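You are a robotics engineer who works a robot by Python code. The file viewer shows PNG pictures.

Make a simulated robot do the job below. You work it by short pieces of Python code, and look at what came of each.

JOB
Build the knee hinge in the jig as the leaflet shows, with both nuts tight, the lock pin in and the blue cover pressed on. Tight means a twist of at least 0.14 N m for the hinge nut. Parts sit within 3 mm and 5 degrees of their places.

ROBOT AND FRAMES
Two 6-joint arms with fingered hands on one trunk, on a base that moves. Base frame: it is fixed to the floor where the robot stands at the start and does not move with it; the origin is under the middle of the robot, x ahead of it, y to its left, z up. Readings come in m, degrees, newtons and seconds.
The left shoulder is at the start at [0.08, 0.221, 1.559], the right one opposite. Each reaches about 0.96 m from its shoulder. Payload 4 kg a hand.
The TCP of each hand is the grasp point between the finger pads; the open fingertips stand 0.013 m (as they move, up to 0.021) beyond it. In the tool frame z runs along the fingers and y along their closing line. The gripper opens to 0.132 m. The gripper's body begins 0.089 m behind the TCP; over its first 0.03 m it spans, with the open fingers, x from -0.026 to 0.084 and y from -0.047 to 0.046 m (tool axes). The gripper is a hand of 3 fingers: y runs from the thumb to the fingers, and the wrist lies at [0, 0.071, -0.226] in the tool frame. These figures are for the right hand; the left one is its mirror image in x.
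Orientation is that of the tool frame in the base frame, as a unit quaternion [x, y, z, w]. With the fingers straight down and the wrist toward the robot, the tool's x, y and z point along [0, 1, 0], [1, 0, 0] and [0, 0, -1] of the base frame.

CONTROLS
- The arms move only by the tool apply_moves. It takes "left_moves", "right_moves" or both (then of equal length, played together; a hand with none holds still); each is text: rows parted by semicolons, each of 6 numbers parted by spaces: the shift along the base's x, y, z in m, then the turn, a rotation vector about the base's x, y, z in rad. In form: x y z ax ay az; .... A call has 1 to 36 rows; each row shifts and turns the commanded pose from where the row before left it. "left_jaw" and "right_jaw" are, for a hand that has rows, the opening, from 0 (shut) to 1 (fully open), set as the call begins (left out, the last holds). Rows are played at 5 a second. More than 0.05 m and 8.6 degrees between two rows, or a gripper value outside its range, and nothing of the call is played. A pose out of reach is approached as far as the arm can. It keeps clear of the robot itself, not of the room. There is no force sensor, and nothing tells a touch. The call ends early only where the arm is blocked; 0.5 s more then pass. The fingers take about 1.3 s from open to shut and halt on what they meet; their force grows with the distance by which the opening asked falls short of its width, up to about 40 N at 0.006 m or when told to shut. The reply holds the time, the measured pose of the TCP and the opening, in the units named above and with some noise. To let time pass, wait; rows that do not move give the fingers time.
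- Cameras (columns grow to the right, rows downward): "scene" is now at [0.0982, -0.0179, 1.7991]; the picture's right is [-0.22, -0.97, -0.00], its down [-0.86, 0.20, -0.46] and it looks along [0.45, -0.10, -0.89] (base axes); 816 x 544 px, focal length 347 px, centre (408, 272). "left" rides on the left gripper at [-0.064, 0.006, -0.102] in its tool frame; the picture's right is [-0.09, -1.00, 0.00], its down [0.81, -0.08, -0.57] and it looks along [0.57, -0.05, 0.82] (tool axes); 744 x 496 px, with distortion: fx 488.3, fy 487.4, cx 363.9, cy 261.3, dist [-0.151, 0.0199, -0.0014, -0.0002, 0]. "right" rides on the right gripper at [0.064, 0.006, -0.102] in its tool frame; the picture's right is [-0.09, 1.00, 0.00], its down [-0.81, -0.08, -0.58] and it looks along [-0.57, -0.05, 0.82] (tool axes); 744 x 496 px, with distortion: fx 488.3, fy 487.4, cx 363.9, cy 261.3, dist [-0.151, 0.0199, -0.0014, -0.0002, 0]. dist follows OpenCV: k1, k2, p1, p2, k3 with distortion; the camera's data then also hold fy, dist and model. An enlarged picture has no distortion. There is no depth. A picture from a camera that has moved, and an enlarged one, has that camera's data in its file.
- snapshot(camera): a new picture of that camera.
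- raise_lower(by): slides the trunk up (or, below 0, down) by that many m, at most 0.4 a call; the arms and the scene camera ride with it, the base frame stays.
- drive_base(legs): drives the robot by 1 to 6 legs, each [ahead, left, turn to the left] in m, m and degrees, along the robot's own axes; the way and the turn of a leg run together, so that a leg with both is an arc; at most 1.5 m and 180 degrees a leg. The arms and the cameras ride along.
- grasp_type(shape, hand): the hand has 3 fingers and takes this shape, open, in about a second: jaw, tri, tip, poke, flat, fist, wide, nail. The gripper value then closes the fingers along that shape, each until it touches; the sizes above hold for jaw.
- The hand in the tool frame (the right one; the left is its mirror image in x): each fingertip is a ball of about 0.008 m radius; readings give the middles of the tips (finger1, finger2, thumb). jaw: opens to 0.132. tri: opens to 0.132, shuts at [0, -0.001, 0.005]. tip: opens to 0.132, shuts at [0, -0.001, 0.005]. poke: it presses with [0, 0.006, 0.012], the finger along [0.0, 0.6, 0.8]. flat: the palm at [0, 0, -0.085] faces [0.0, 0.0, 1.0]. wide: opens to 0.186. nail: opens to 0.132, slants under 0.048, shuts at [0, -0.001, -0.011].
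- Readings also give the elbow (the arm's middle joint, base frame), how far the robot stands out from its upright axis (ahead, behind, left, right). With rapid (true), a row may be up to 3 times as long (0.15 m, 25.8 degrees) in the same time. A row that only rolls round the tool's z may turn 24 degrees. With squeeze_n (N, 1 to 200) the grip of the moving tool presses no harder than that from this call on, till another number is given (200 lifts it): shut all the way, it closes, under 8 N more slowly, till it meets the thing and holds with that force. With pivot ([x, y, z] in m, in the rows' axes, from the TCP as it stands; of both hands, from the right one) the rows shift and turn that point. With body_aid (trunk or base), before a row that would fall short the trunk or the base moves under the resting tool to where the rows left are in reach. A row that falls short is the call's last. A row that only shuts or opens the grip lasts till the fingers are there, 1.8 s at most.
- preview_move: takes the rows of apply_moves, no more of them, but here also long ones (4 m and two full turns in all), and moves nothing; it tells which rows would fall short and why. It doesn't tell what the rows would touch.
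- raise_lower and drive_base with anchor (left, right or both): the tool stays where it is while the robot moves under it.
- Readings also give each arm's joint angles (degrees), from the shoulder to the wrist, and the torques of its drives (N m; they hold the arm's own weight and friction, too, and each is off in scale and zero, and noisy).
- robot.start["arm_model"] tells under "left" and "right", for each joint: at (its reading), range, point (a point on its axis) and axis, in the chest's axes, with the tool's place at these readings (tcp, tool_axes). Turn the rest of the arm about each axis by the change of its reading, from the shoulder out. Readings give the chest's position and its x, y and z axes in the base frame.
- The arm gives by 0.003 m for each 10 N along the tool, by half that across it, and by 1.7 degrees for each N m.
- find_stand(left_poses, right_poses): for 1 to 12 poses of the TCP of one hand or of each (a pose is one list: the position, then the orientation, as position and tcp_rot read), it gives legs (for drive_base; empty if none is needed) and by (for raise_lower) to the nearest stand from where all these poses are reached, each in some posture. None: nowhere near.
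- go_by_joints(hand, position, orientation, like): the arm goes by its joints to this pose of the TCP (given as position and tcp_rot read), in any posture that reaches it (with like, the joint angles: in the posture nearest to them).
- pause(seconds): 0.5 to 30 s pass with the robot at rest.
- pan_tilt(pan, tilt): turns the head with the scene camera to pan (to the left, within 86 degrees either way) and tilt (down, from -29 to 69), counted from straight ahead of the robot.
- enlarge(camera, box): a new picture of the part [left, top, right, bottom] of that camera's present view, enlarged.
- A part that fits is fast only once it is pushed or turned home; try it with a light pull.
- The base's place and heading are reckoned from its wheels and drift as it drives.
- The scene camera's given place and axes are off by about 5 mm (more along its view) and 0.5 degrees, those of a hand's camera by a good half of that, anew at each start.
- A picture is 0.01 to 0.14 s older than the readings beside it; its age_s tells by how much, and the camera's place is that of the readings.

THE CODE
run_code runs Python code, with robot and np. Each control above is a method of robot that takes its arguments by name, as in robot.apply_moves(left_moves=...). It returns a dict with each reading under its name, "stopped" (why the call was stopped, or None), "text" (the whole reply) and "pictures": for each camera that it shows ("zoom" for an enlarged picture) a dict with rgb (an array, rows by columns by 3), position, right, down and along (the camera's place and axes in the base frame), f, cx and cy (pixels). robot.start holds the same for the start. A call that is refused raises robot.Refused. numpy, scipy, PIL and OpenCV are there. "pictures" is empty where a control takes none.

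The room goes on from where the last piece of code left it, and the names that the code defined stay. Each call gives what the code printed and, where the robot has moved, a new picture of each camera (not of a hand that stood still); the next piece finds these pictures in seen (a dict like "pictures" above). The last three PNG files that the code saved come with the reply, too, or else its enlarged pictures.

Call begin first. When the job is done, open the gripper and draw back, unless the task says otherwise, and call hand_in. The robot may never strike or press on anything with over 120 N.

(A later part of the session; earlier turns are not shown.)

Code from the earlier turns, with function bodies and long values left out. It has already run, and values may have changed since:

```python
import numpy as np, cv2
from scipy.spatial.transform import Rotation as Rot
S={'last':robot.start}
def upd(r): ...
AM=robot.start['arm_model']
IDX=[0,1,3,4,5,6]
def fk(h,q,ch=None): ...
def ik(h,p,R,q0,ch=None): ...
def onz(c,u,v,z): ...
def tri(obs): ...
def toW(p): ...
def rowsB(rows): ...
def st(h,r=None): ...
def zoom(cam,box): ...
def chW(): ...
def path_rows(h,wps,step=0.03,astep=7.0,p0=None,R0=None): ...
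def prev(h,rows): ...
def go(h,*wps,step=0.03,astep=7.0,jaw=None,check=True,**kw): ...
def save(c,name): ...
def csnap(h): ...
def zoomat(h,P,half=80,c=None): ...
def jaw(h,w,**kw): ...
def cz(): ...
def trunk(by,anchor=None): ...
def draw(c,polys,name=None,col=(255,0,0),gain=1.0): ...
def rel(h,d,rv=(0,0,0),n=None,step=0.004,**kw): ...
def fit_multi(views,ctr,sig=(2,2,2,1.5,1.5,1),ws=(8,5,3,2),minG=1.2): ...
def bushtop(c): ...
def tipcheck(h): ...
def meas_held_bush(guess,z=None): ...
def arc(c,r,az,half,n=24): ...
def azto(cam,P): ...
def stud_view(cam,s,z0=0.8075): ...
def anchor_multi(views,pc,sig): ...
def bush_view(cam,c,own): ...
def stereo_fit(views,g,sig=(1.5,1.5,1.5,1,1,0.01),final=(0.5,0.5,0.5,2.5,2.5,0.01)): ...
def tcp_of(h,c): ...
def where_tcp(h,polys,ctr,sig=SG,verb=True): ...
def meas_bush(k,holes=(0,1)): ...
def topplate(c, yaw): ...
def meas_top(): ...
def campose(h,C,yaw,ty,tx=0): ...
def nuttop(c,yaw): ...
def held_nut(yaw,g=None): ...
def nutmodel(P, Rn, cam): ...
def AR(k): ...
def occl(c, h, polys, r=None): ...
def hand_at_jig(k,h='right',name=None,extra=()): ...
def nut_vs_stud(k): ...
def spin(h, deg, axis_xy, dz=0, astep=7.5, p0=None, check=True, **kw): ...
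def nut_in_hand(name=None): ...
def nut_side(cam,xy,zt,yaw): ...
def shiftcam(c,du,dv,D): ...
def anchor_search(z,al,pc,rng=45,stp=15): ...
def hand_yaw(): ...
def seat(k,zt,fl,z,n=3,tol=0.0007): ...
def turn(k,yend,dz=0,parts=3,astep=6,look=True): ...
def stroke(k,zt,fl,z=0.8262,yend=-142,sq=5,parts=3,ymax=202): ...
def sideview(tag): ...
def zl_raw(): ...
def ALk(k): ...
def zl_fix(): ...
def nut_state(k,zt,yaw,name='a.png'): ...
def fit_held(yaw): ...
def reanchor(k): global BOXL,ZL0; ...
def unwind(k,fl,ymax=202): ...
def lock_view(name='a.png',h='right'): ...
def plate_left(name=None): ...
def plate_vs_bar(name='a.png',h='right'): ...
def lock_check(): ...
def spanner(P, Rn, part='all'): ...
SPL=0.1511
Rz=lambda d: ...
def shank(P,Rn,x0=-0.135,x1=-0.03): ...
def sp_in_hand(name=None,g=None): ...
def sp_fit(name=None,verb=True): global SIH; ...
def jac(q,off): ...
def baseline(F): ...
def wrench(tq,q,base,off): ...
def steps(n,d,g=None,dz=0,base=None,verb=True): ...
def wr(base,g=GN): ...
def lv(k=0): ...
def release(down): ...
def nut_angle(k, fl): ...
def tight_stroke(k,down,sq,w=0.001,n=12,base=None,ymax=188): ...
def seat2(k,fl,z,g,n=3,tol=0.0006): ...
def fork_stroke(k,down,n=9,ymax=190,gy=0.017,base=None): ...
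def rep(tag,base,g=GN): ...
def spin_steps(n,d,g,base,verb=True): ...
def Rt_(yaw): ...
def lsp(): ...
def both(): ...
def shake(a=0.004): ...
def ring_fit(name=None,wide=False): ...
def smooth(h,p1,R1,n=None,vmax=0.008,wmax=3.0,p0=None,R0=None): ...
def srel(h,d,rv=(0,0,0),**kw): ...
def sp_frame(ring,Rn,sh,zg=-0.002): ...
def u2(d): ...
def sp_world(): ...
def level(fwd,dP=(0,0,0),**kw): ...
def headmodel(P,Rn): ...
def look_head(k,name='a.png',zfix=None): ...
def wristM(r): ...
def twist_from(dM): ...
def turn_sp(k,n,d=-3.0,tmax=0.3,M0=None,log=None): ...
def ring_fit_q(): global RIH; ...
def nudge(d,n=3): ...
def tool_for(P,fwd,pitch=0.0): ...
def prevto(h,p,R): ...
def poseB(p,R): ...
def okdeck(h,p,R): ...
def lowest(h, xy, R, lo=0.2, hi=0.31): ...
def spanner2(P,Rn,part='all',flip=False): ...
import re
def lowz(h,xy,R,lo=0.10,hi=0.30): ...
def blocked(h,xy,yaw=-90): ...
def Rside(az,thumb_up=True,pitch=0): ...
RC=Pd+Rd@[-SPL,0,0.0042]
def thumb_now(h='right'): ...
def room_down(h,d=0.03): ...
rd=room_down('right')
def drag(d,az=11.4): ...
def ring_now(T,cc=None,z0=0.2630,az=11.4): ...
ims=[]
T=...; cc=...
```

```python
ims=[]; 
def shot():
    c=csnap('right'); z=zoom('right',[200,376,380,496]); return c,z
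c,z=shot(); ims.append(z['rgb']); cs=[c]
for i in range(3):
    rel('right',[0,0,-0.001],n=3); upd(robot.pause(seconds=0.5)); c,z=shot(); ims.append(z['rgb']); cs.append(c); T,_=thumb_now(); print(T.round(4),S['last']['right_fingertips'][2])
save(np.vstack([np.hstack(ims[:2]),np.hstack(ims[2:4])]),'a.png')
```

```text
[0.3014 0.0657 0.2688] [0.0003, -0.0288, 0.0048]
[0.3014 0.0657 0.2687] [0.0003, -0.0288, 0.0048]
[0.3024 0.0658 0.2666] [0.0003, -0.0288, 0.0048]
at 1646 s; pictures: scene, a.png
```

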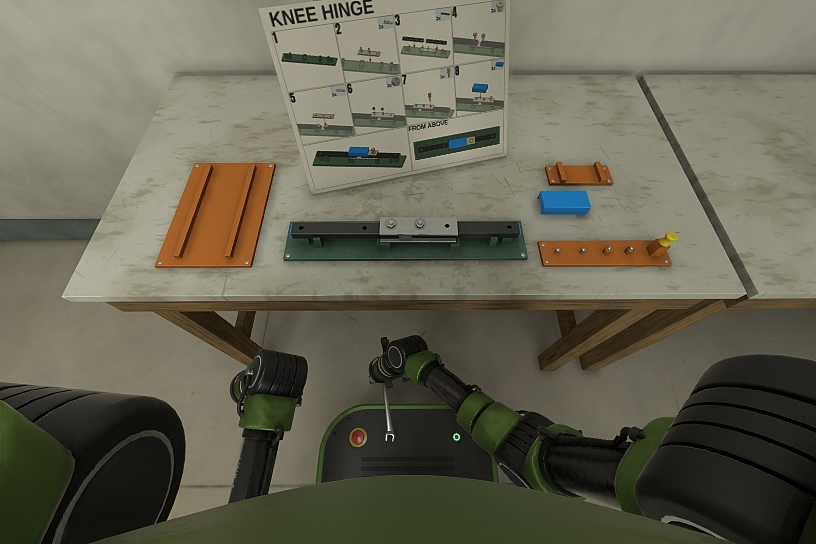

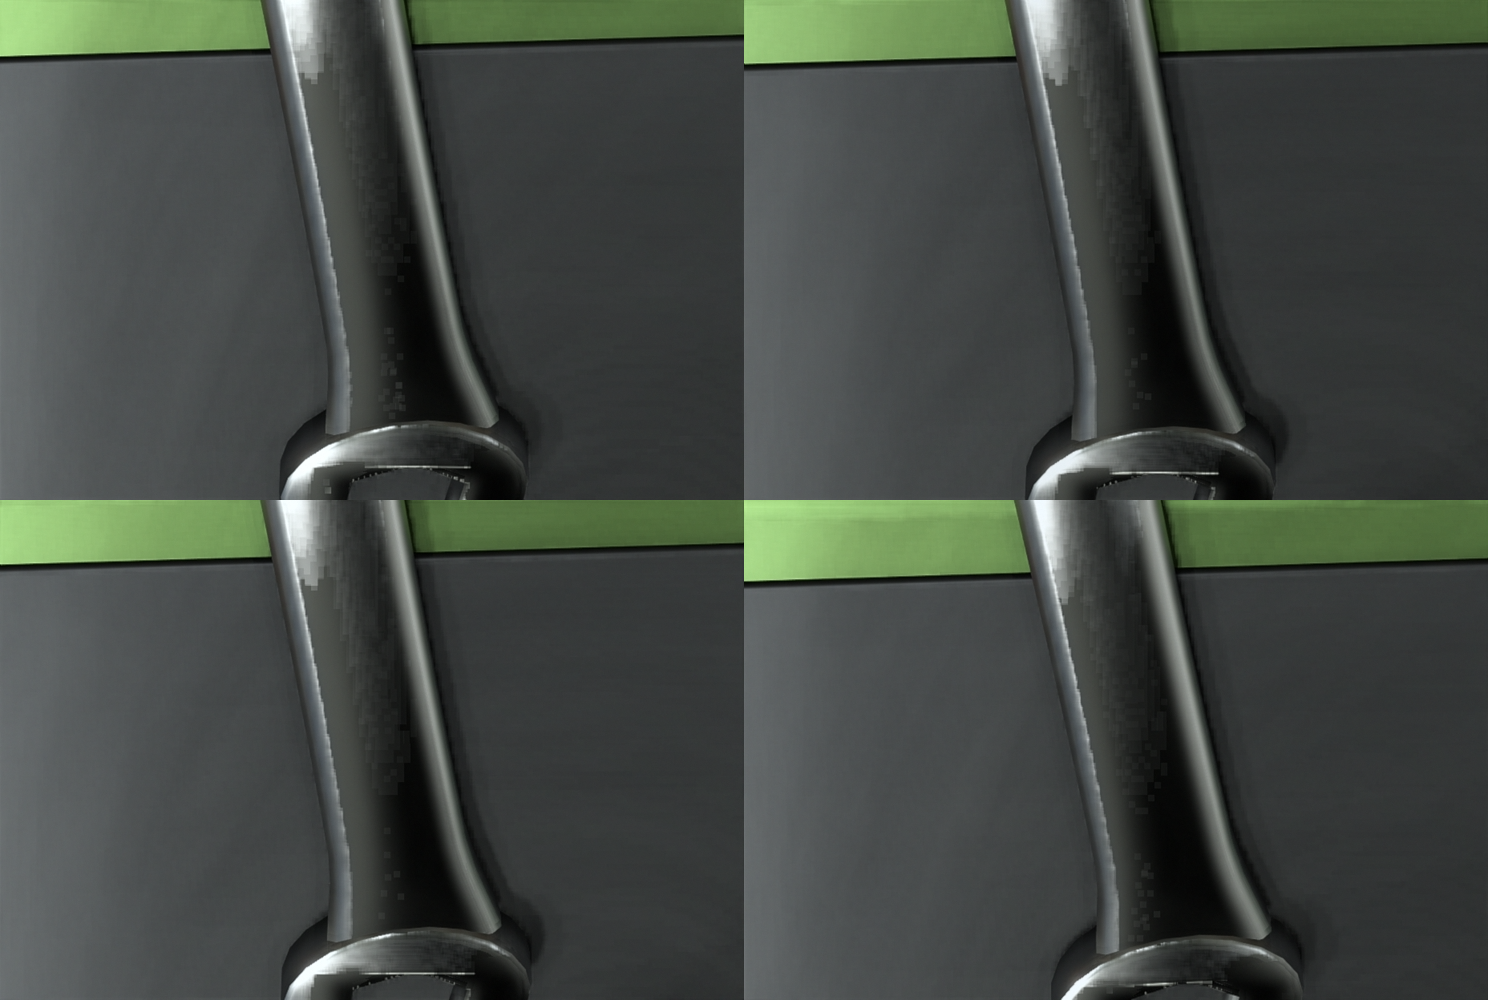

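```python
ims=[]
def shot2():
    c=csnap('right'); z=zoom('right',[200,376,380,496]); z2=zoom('right',[160,150,340,270]); return np.hstack([z['rgb'],z2['rgb']])
ims.append(shot2())
for i in range(2):
    rel('right',[0,0,-0.001],n=3); upd(robot.pause(seconds=0.5)); ims.append(shot2()); T,_=thumb_now(); print(T.round(4),S['last']['right_fingertips'][2],S['last']['right_joint torques'])
save(np.vstack(ims),'a.png')
```

```text
[0.3017 0.0662 0.267 ] [0.0003, -0.0288, 0.0048] [-0.73, 5.98, -0.36, 6.56, 0.25, -0.13, 0.06]
[0.3018 0.0662 0.267 ] [0.0003, -0.0288, 0.0048] [-0.81, 5.78, -0.6, 6.49, 0.25, -0.12, 0.06]
at 1649 s; pictures: scene, a.png
```

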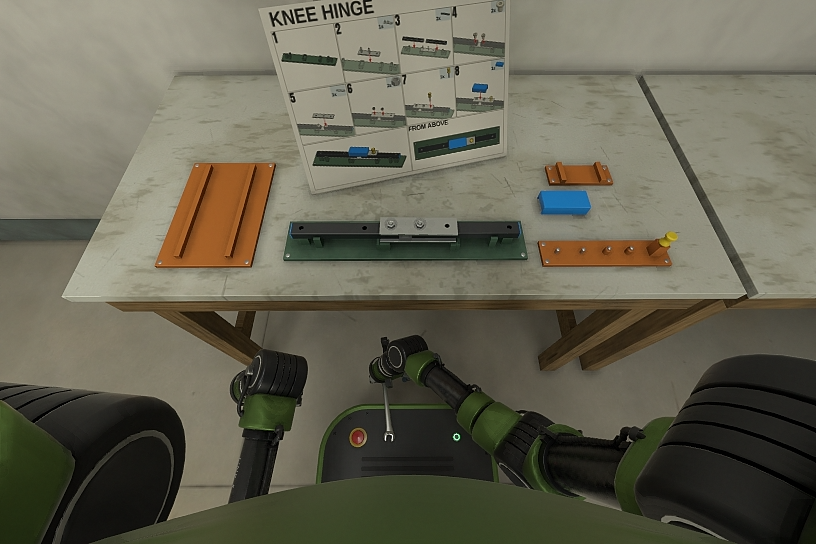

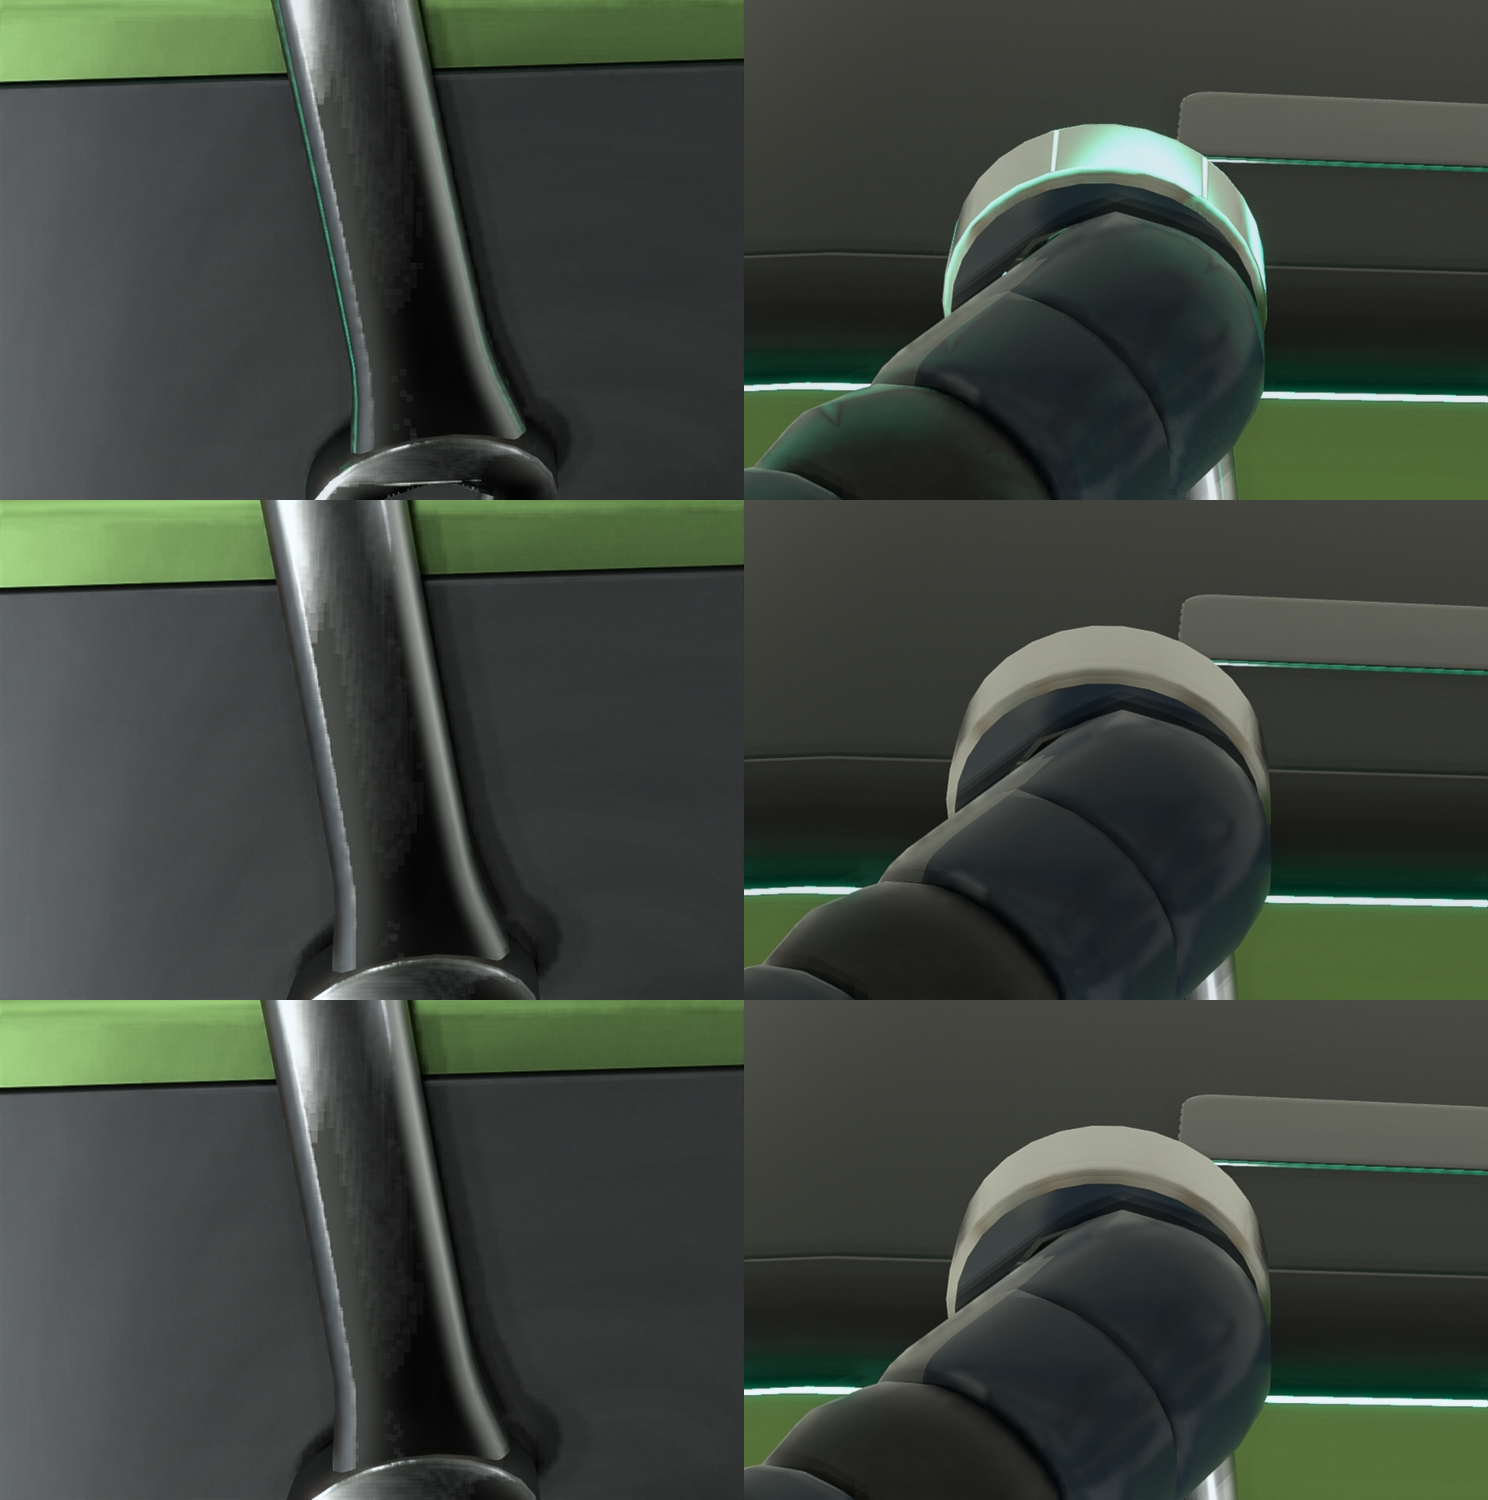

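```python
c0=csnap('right'); T0,_=thumb_now()
rel('right',[0,0,-0.0015],n=3); upd(robot.pause(seconds=0.5)); c1_=csnap('right'); T,_=thumb_now(); print(T0.round(4),T.round(4),S['last']['right_fingertips'][2])
im=shot2(); save(np.vstack([ims[-1],im]),'a.png')
```

```text
[0.3018 0.0662 0.267 ] [0.3032 0.0661 0.2657] [0.0003, -0.0288, 0.0048]
at 1651 s; pictures: scene, a.png
```

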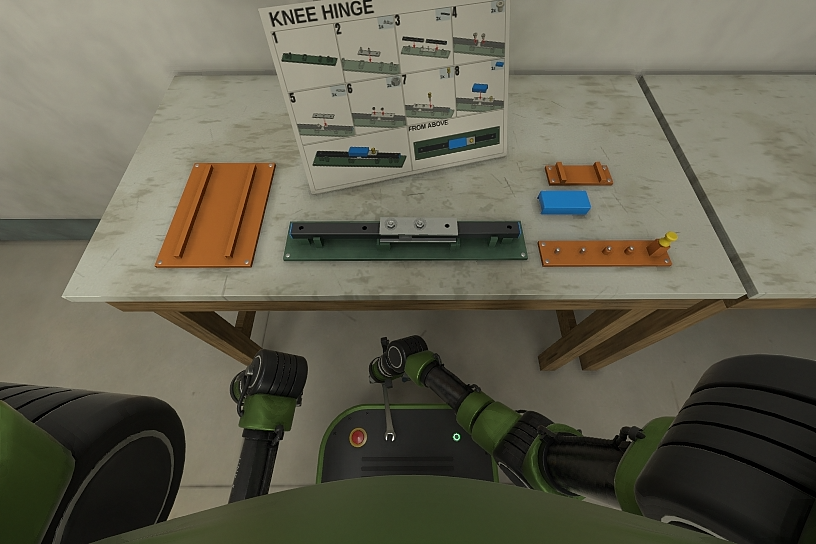

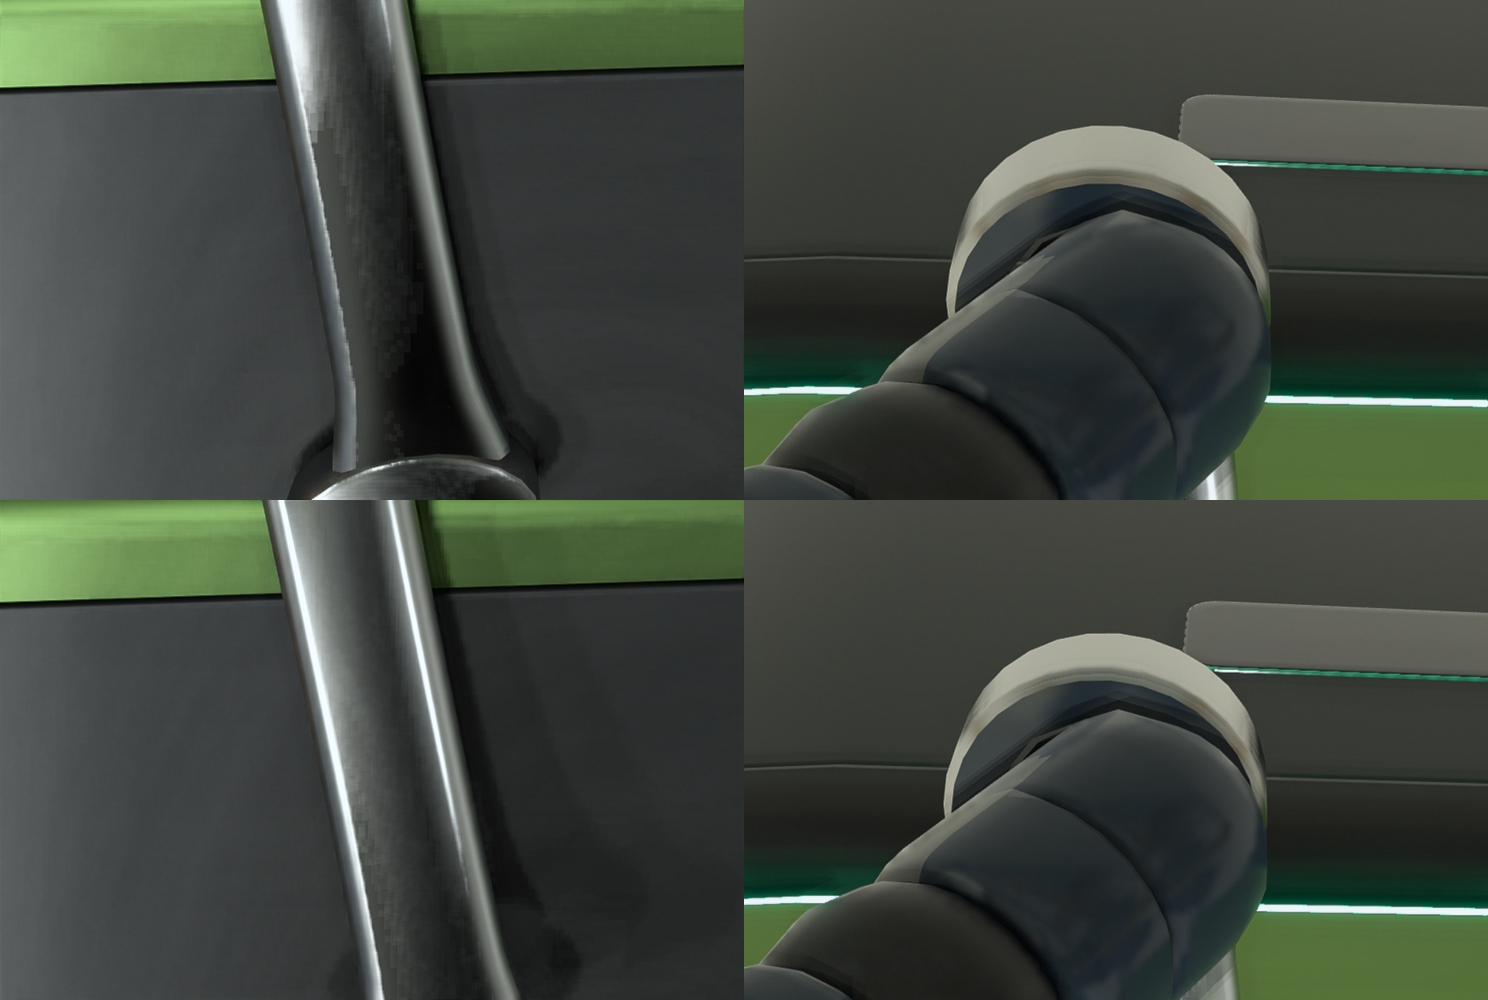

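```python
rel('right',[0,0,0.0016],n=4); T,_=thumb_now(); print(T.round(4))
ims=[]
for i in range(4):
    T,cc=drag(0.0105); ims.append(cc['rgb'])
    if not S['ok']: break
save(np.vstack([np.hstack(ims[:2]),np.hstack(ims[2:4])]),'a.png')
```

```text
[0.3025 0.0687 0.2664]
thumb [0.313  0.0661 0.2665] r 0.3199 True [0.0002, -0.0285, 0.0037] elbow [ 0.109 -0.196  0.69 ] 0.404 room 0.03
thumb [0.3233 0.0704 0.2657] r 0.3309 True [0.0002, -0.0285, 0.0037] elbow [ 0.114 -0.19   0.694] 0.415 room 0.03
thumb [0.3326 0.0719 0.2667] r 0.3403 True [0.0002, -0.0285, 0.0037] elbow [ 0.124 -0.184  0.694] 0.425 room 0.03
thumb [0.344  0.0744 0.2681] r 0.3519 True [0.0002, -0.0285, 0.0037] elbow [ 0.131 -0.176  0.692] 0.436 room 0.03
at 1658 s; pictures: scene, right, a.png
```

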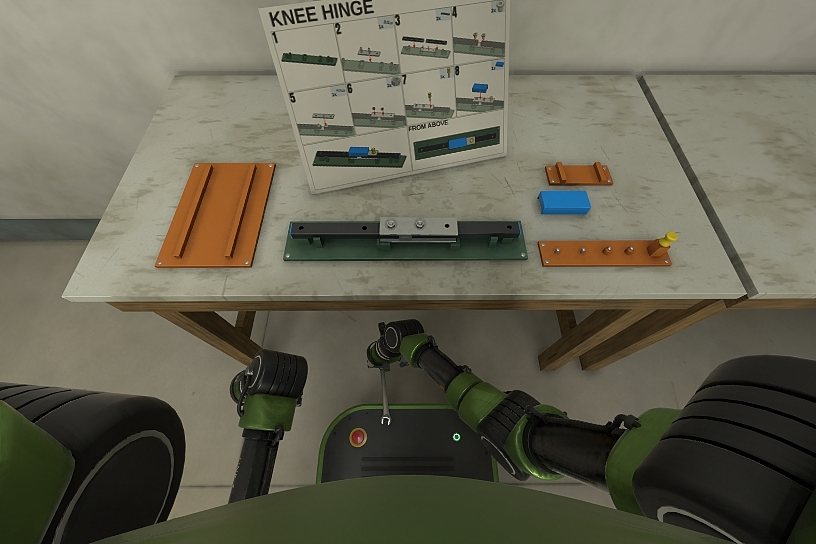

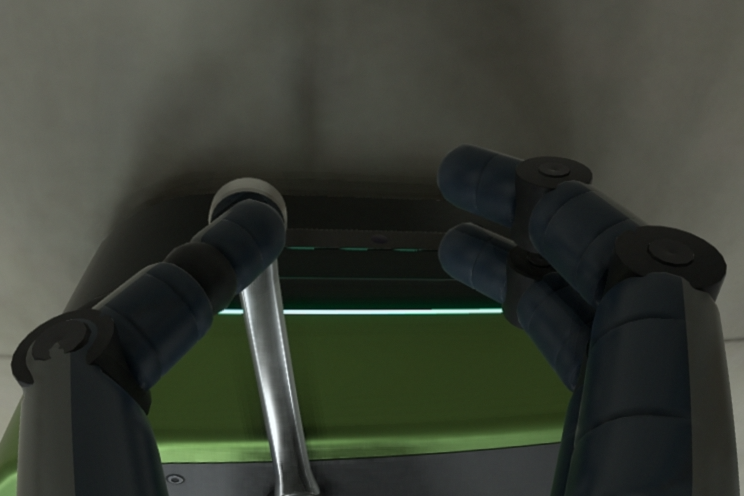

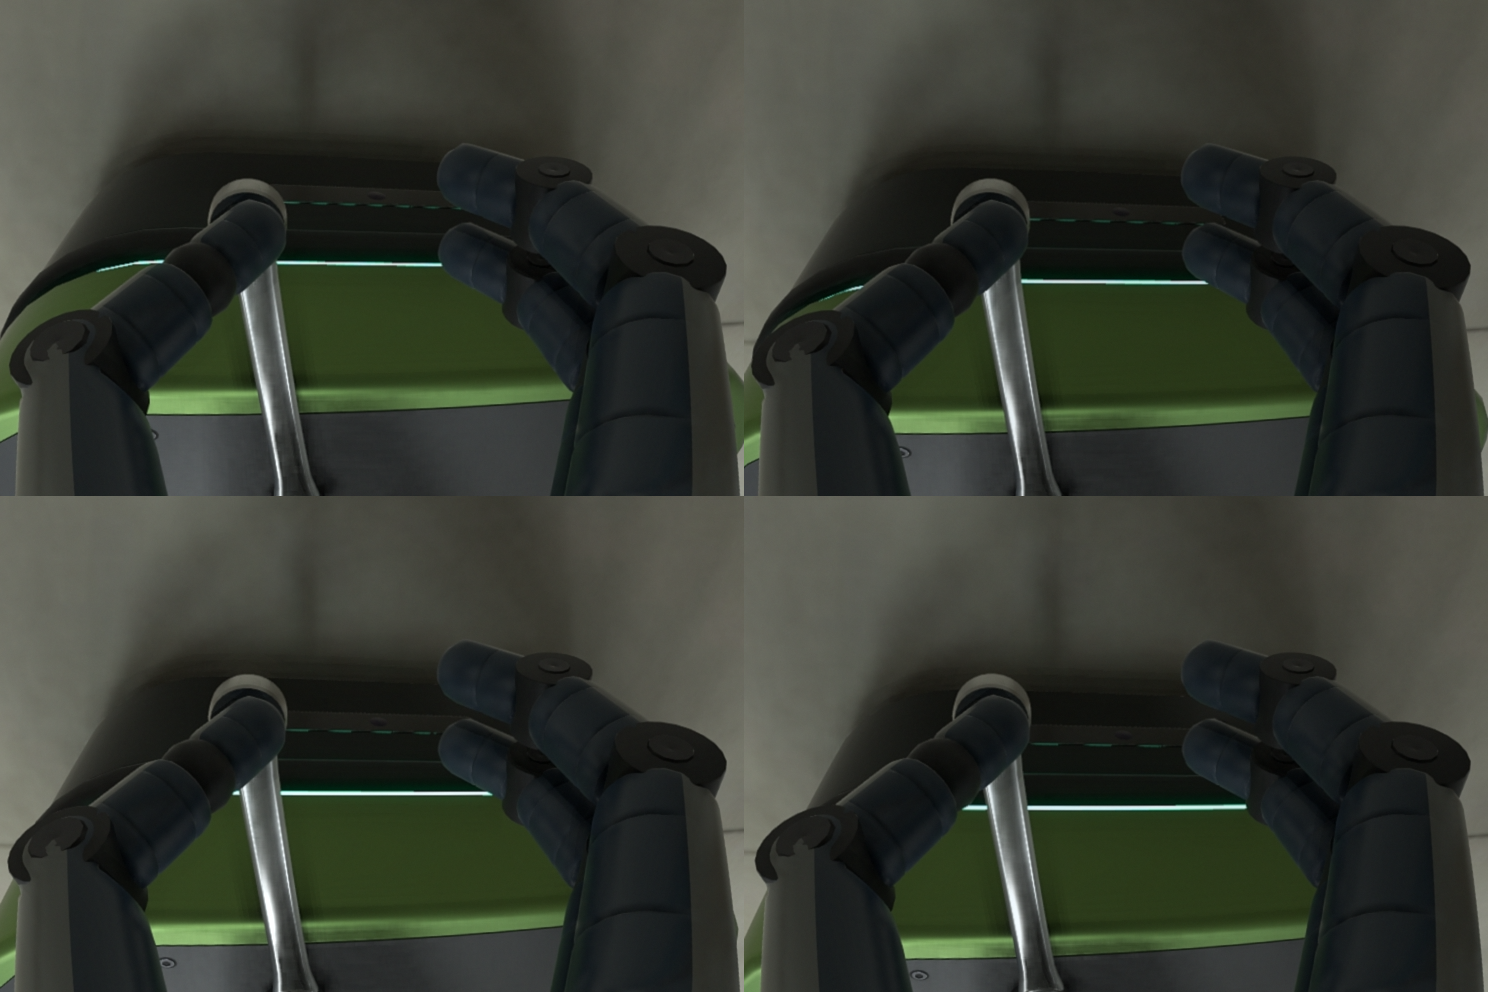

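```python
rel('right',[0,0,0.006],n=8); rel('right',[0,0,0.02],n=6); upd(robot.pause(seconds=1)); jaw('right',0.09)
smooth('right',[0.335,0.07,0.315],-79); upd(robot.pause(seconds=0.5)); cA=csnap('right')
Rn0=Rz(-168.6); P0=np.array([0.343,0.074,0.2565])+Rn0@[SPL,0,0]
zA=zoomat('right',P0-Rn0@[SPL,0,0],62,cA); zAh=zoomat('right',P0,62,cA)
smooth('right',[0.33,0.02,0.315],-79); upd(robot.pause(seconds=0.5)); cB=csnap('right'); zB=zoomat('right',P0-Rn0@[SPL,0,0],62,cB); zBh=zoomat('right',P0,62,cB)
ringm=spanner2(P0,Rn0,'ring',True); headm=spanner2(P0,Rn0,'head',True)
save(np.vstack([np.hstack([draw(zA,ringm,gain=1.5),draw(zB,ringm,gain=1.5)]),np.hstack([draw(zAh,headm,gain=1.5),draw(zBh,headm,gain=1.5)])]),'a.png'); print(S['last']['stands out'])
```

```text
[0.421, 0.29, 0.351, 0.32]
at 1669 s; pictures: scene, right, a.png
```

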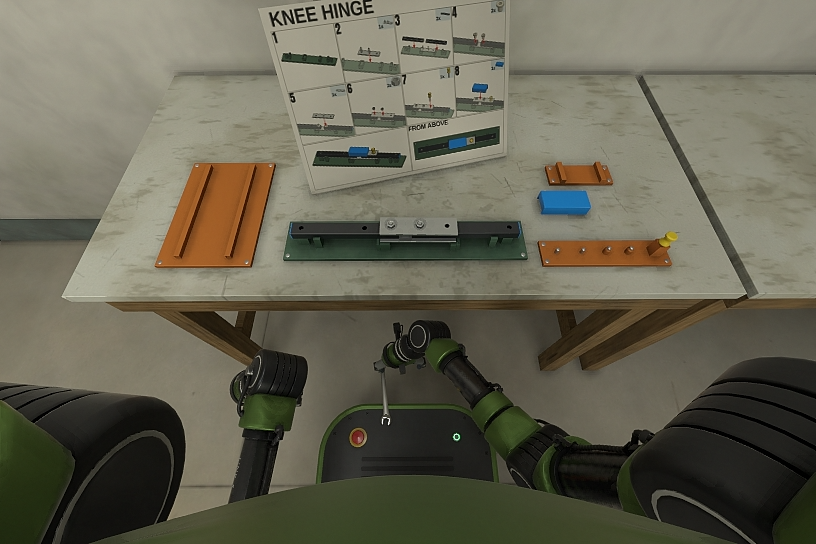

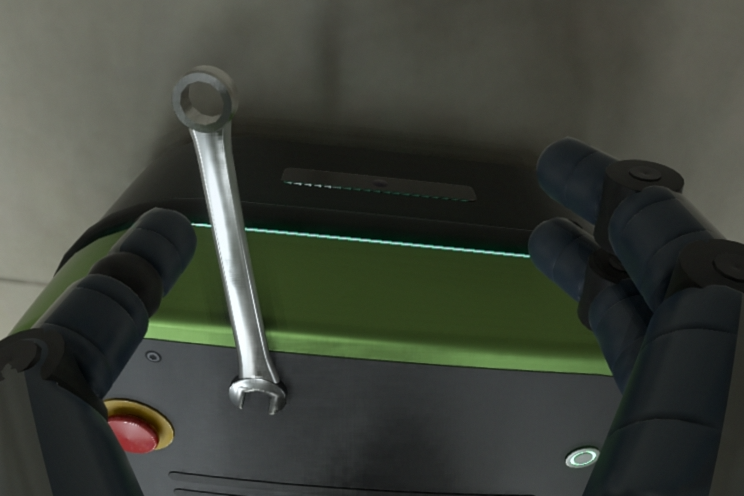

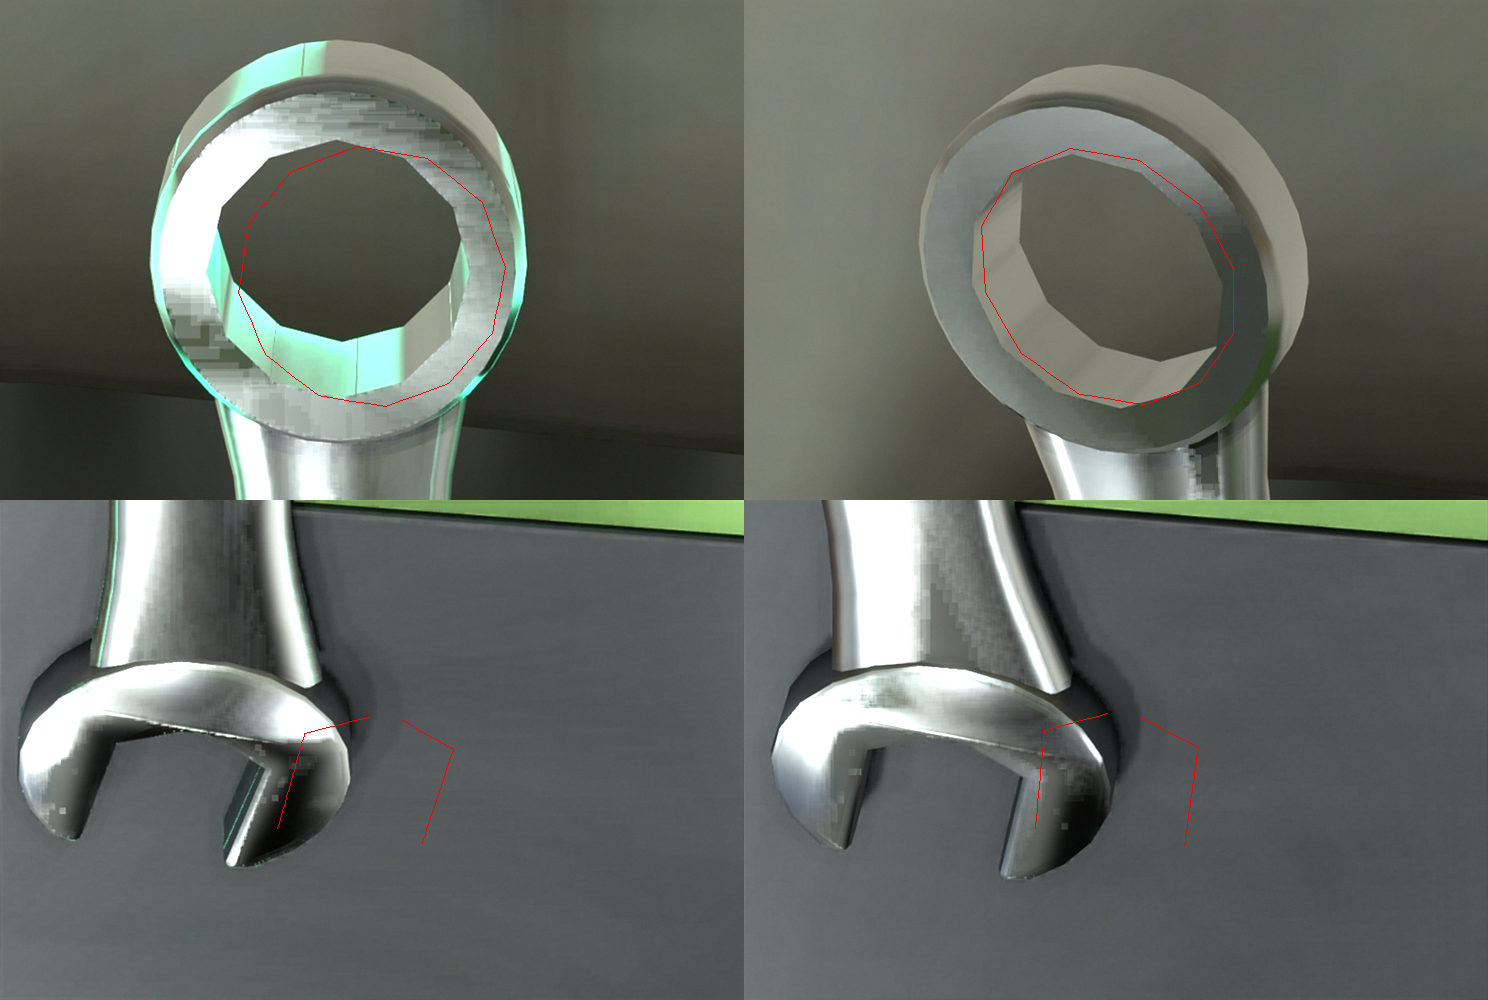

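```python
Pr,e=tri([(zA,337,268),(zB,1097-744,281)]); print(Pr,e)
Rn0=Rz(-174.6); P0=Pr-[0,0,0.0042]+Rn0@[SPL,0,0]
ringm=spanner2(P0,Rn0,'ring',True); headm=spanner2(P0,Rn0,'head',True)
x,tf,info=fit_multi([(zA,ringm),(zB,ringm),(zAh,headm),(zBh,headm)],Pr,sig=(1,1,1,2,1,2),ws=(14,10,8,5,3,2),minG=0.6); print(x[:3]*1000,np.degrees(x[3:]),info)
Pd=tf([[P0]])[0][0]; Rd=Rot.from_rotvec(x[3:]).as_matrix()@Rn0; RCm=Pd+Rd@[-SPL,0,0]; print(Pd,RCm,np.hypot(*RCm[:2]),Rd.round(3))
save(np.vstack([np.hstack([draw(zA,tf(ringm),gain=1.5),draw(zB,tf(ringm),gain=1.5)]),np.hstack([draw(zAh,tf(headm),gain=1.5),draw(zBh,tf(headm),gain=1.5)])]),'a.png')
hz=np.degrees(np.arctan2(-Rd[1,0],-Rd[0,0])); G=RCm+Rd@[0.029,0,0]; print(hz,G)
for pit in (0,8,12,15,20):
    R=Rside(hz-90,False,pit); print(pit,prevto('left',G-R[:,2]*0.003,R).split('\n')[0][:230])
```

```text
[0.3417 0.076  0.2565] [0.24, 0.24]
[-0.148   0.0131 -0.1357] [-2.3574  0.8153  0.5246] {'n': 208, 'inl': 0.44, 'sd': array([0.08, 0.04, 0.19, 0.7 , 0.1 , 0.02])}
[0.1912 0.0603 0.2549] [0.3415 0.0758 0.2521] 0.34983152432758524 [[-0.995  0.103  0.014]
 [-0.103 -0.994  0.041]
 [ 0.018  0.04   0.999]]
5.904031806854799 [0.3127 0.0729 0.2527]
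0 left hand would fall short: row 1 (row 1: the arm would meet the robot's body; short by 0.246 m and 66.0 degrees; no clear posture reaches the last pose from here; it does with the base -0.071 m ahead and 0.071 to the left and the
8 left hand would fall short: row 1 (row 1: the arm would meet the robot's body; short by 0.213 m and 51.0 degrees; the last pose is in reach with the trunk moved by -0.1 m; with body_aid the robot looks for a place from which the r
12 left hand would fall short: row 1 (row 1: the arm would meet the robot's body; short by 0.176 m and 40.0 degrees; the last pose is in reach with the trunk moved by -0.1 m; with body_aid the robot looks for a place from which the r
15 every row is in reach
20 every row is in reach
at 1669 s; pictures: scene, a.png
```

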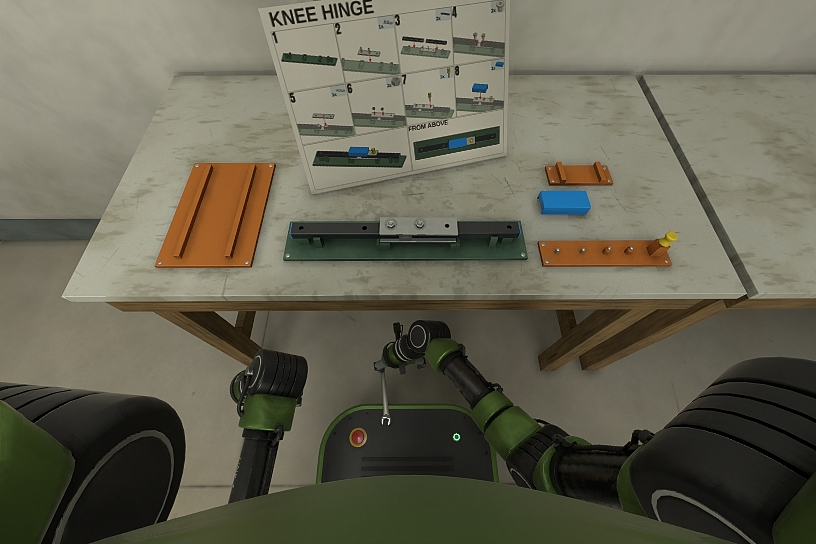

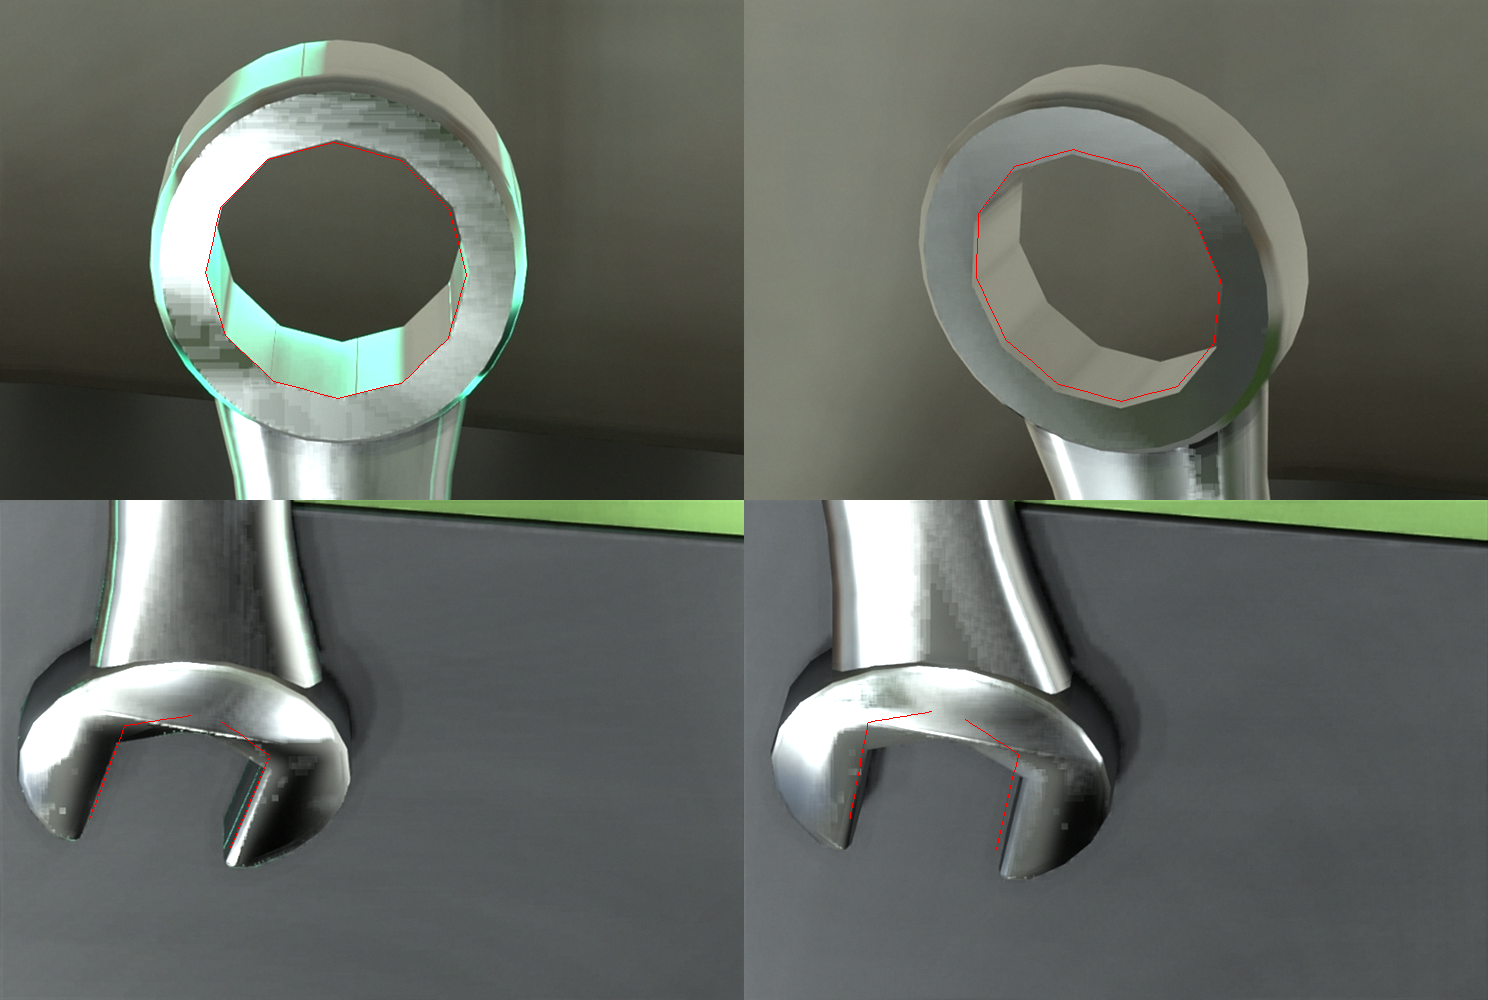

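```python
smooth('right',[0.35,-0.05,0.33],-60); trunk(-0.08,'right'); st('right'); st('left'); print(cz())
G[2]=0.256; RG=Rside(hz-90,False,12)
jaw('left',0.045,squeeze_n=10)
pre=G-RG[:,2]*0.06
rows=path_rows('left',[(pre+[0,0.03,0.07],RG),(pre,RG)],step=0.02,astep=5); print(len(rows),prev('left',rows)[1][:300])
print(prevto('left',G,RG)[:200])
```

```text
right p [ 0.349  -0.05    0.3304] yaw -59.9 z [ 0.001 -0.002 -1.   ] w 0.0894 q [-20.1, -8.4, 0.0, 96.1, 39.3, -94.7, 80.6] t 1674.3
left p [0.2178 0.2789 0.4303] yaw -89.7 z [ 0.001  0.004 -1.   ] w 0.0496 q [-5.5, -38.9, 0.0, 133.2, -40.4, -97.1, -88.2] t 1674.3
0.9844
20 left hand would fall short: row 4, 5, 6, 7, 8, 9, 10, 11, 12, 13, 14, 15, 16 (row 4: the arm would meet the robot's body; short by 0.006 m and 3.0 degrees; another posture of the arm reaches the last pose; with body_aid the robot looks for a place from which the rows are in reach)
left fingertips at
left hand would fall short: row 1 (row 1: the arm would meet the robot's body; short by 0.149 m and 41.0 degrees; another posture of the arm reaches the last pose; with body_aid the robot looks for a
at 1676 s; pictures: scene, right, left
```

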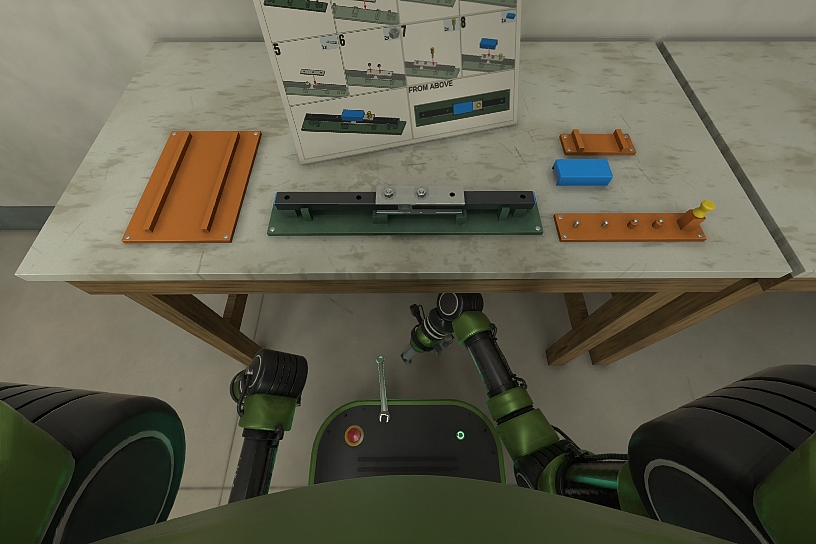

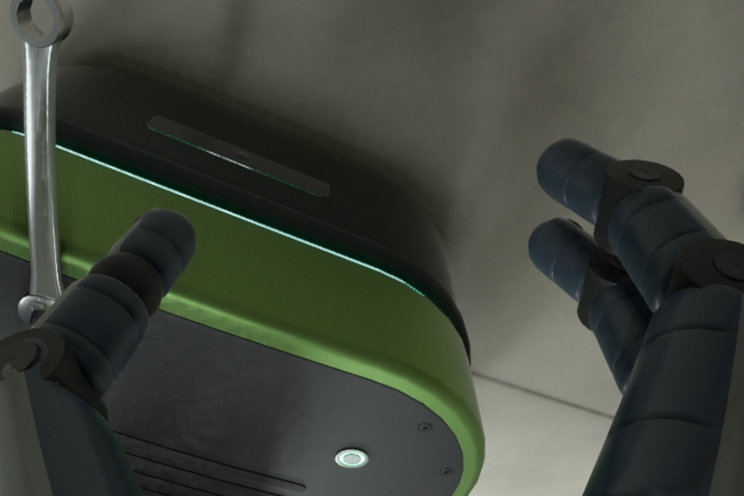

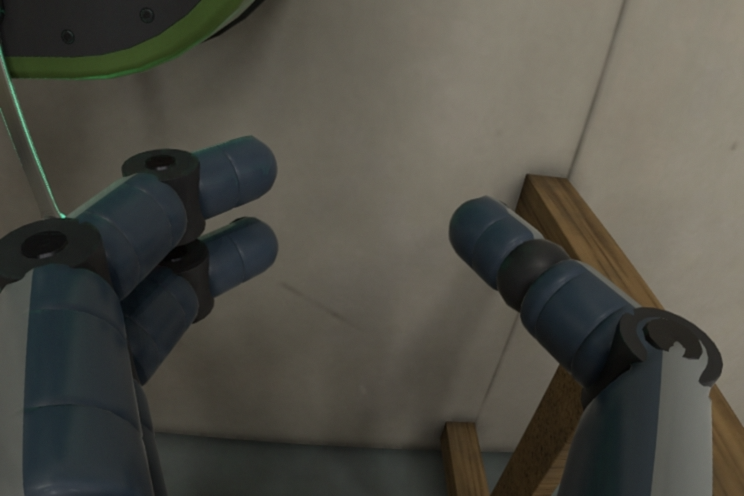

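```python
def sols(h,p,R,ch=None,n=40):
    ch=ch or chW(); rg=np.array(AM[h]['range']); out=[]; rs=np.random.RandomState(0)
    for i in range(n):
        q,e=ik(h,np.array(p),R,rg[:,0]+(rg[:,1]-rg[:,0])*rs.rand(7),ch)
        if e<3e-4 and not any(np.abs(q-o).max()<2 for o in out): out.append(q)
    return out
def margin(h,q): rg=np.array(AM[h]['range'])[IDX]; x=np.array(q)[IDX]; return float(np.minimum(x-rg[:,0],rg[:,1]-x).min())
def trace(h,wps,q0=None,ch=None,step=0.03,astep=7,verb=True):
    ch=ch or chW(); q=np.array(q0 if q0 is not None else S['last'][h+'_joint angles'],float); p,R,_=fk(h,q,ch); out=[]
    for row in path_rows(h,wps,step,astep,p0=p,R0=R):
        p=p+row[:3]; R=Rot.from_rotvec(row[3:]).as_matrix()@R; q,e=ik(h,p,R,q,ch); pts=fk(h,q,ch)[2]; out.append((q,e,pts))
        if verb: print(q.round(0),'%.4f'%e,'elbow',pts[3].round(2),'wrist',pts[-2].round(2))
    return out
for P_ in (G,pre):
    for q in sols('left',P_,RG,n=25): pts=fk('left',q,chW())[2]; print(q.round(0),np.round(pts[3:],2).tolist())
    print()
_=trace('left',[([0.24,0.26,0.36],Rside(hz-90,False,55)),(pre+[0,0.03,0.05],RG),(pre,RG)],step=0.04,astep=10)
print(onz(seen['left'] if False else csnap('left'),545,180,0.0))
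```

```text
[  15.  -11.    0.   63. -138.   66.   60.] [[0.05, 0.22, 0.61], [0.11, 0.23, 0.51], [0.29, 0.28, 0.37], [0.3, 0.23, 0.32]]
[  15.  -11.    0.   63.   42.  -66. -120.] [[0.05, 0.22, 0.61], [0.11, 0.23, 0.51], [0.29, 0.28, 0.37], [0.3, 0.23, 0.32]]

[  29.  -10.    0.   66. -144.   76.   52.] [[0.06, 0.21, 0.61], [0.12, 0.24, 0.52], [0.29, 0.34, 0.38], [0.29, 0.29, 0.33]]
[  29.  -10.    0.   66.   36.  -76. -128.] [[0.06, 0.21, 0.61], [0.12, 0.24, 0.52], [0.29, 0.34, 0.38], [0.29, 0.29, 0.33]]

[  7. -38.   0. 131. -31. -90. -96.] 0.0000 elbow [-0.12  0.2   0.66] wrist [0.22 0.24 0.65]
[  18.  -36.    0.  128.  -22.  -86. -104.] 0.0000 elbow [-0.1   0.17  0.66] wrist [0.23 0.27 0.63]
[  28.  -33.    0.  123.  -13.  -84. -112.] 0.0000 elbow [-0.07  0.14  0.65] wrist [0.23 0.3  0.61]
[  35.  -30.    0.  117.   -5.  -85. -119.] 0.0000 elbow [-0.05  0.14  0.64] wrist [0.23 0.33 0.59]
[  37.  -27.    0.  112.    3.  -87. -121.] 0.0000 elbow [-0.03  0.14  0.63] wrist [0.24 0.34 0.56]
[  37.  -24.    0.  105.   10.  -88. -122.] 0.0000 elbow [-0.01  0.15  0.63] wrist [0.25 0.35 0.54]
[  37.  -20.    0.   98.   18.  -88. -123.] 0.0000 elbow [0.   0.17 0.62] wrist [0.26 0.36 0.51]
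[  37.  -17.    0.   89.   25.  -88. -125.] 0.0000 elbow [0.02 0.18 0.61] wrist [0.27 0.37 0.47]
[  35.  -13.    0.   78.   33.  -87. -127.] 0.0000 elbow [0.04 0.2  0.61] wrist [0.29 0.37 0.43]
[  32.  -12.    0.   73.   34.  -81. -127.] 0.0000 elbow [0.05 0.2  0.61] wrist [0.29 0.35 0.41]
[  29.  -10.    0.   66.   36.  -76. -128.] 0.0000 elbow [0.06 0.21 0.61] wrist [0.29 0.34 0.38]
[0.3925 0.5214 0.    ]
at 1676 s; pictures: none, as the robot has not moved
```

```python
wps=[([0.27,0.25,0.41],Rside(hz-90,False,80)),([0.29,0.20,0.37],Rside(hz-90,False,55)),([0.30,0.15,0.315],Rside(hz-90,False,28)),(pre,RG)]
rows=path_rows('left',wps,step=0.02,astep=5); ok,t=prev('left',rows); print(len(rows),t[:200])
if ok: go('left',*wps,step=0.02,astep=5)
st('left'); print(S['last']['stands out'])
smooth('right',[0.36,-0.035,0.33],-100); upd(robot.pause(seconds=0.5))
cl=csnap('left'); save(draw(cl,spanner2(Pd,Rd,'all',True),gain=1.5),'a.png')
print(prevto('left',G,RG)[:200])
```

```text
19 left hand would fall short: row 10, 11, 12, 13, 14, 15, 16, 17, 18, 19 (row 10: the arm would meet the robot's body; short by 0.009 m and 3.0 degrees; another posture of the arm reaches the last pose;
left p [0.2181 0.279  0.43  ] yaw -89.7 z [ 0.001  0.004 -1.   ] w 0.0451 q [-5.4, -38.9, 0.0, 133.1, -40.4, -97.0, -88.2] t 1675.5
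[0.441, 0.29, 0.35, 0.312]
left hand would fall short: row 1 (row 1: the arm would meet the robot's body; short by 0.148 m and 40.0 degrees; another posture of the arm reaches the last pose; with body_aid the robot looks for a
at 1681 s; pictures: scene, right, a.png
```

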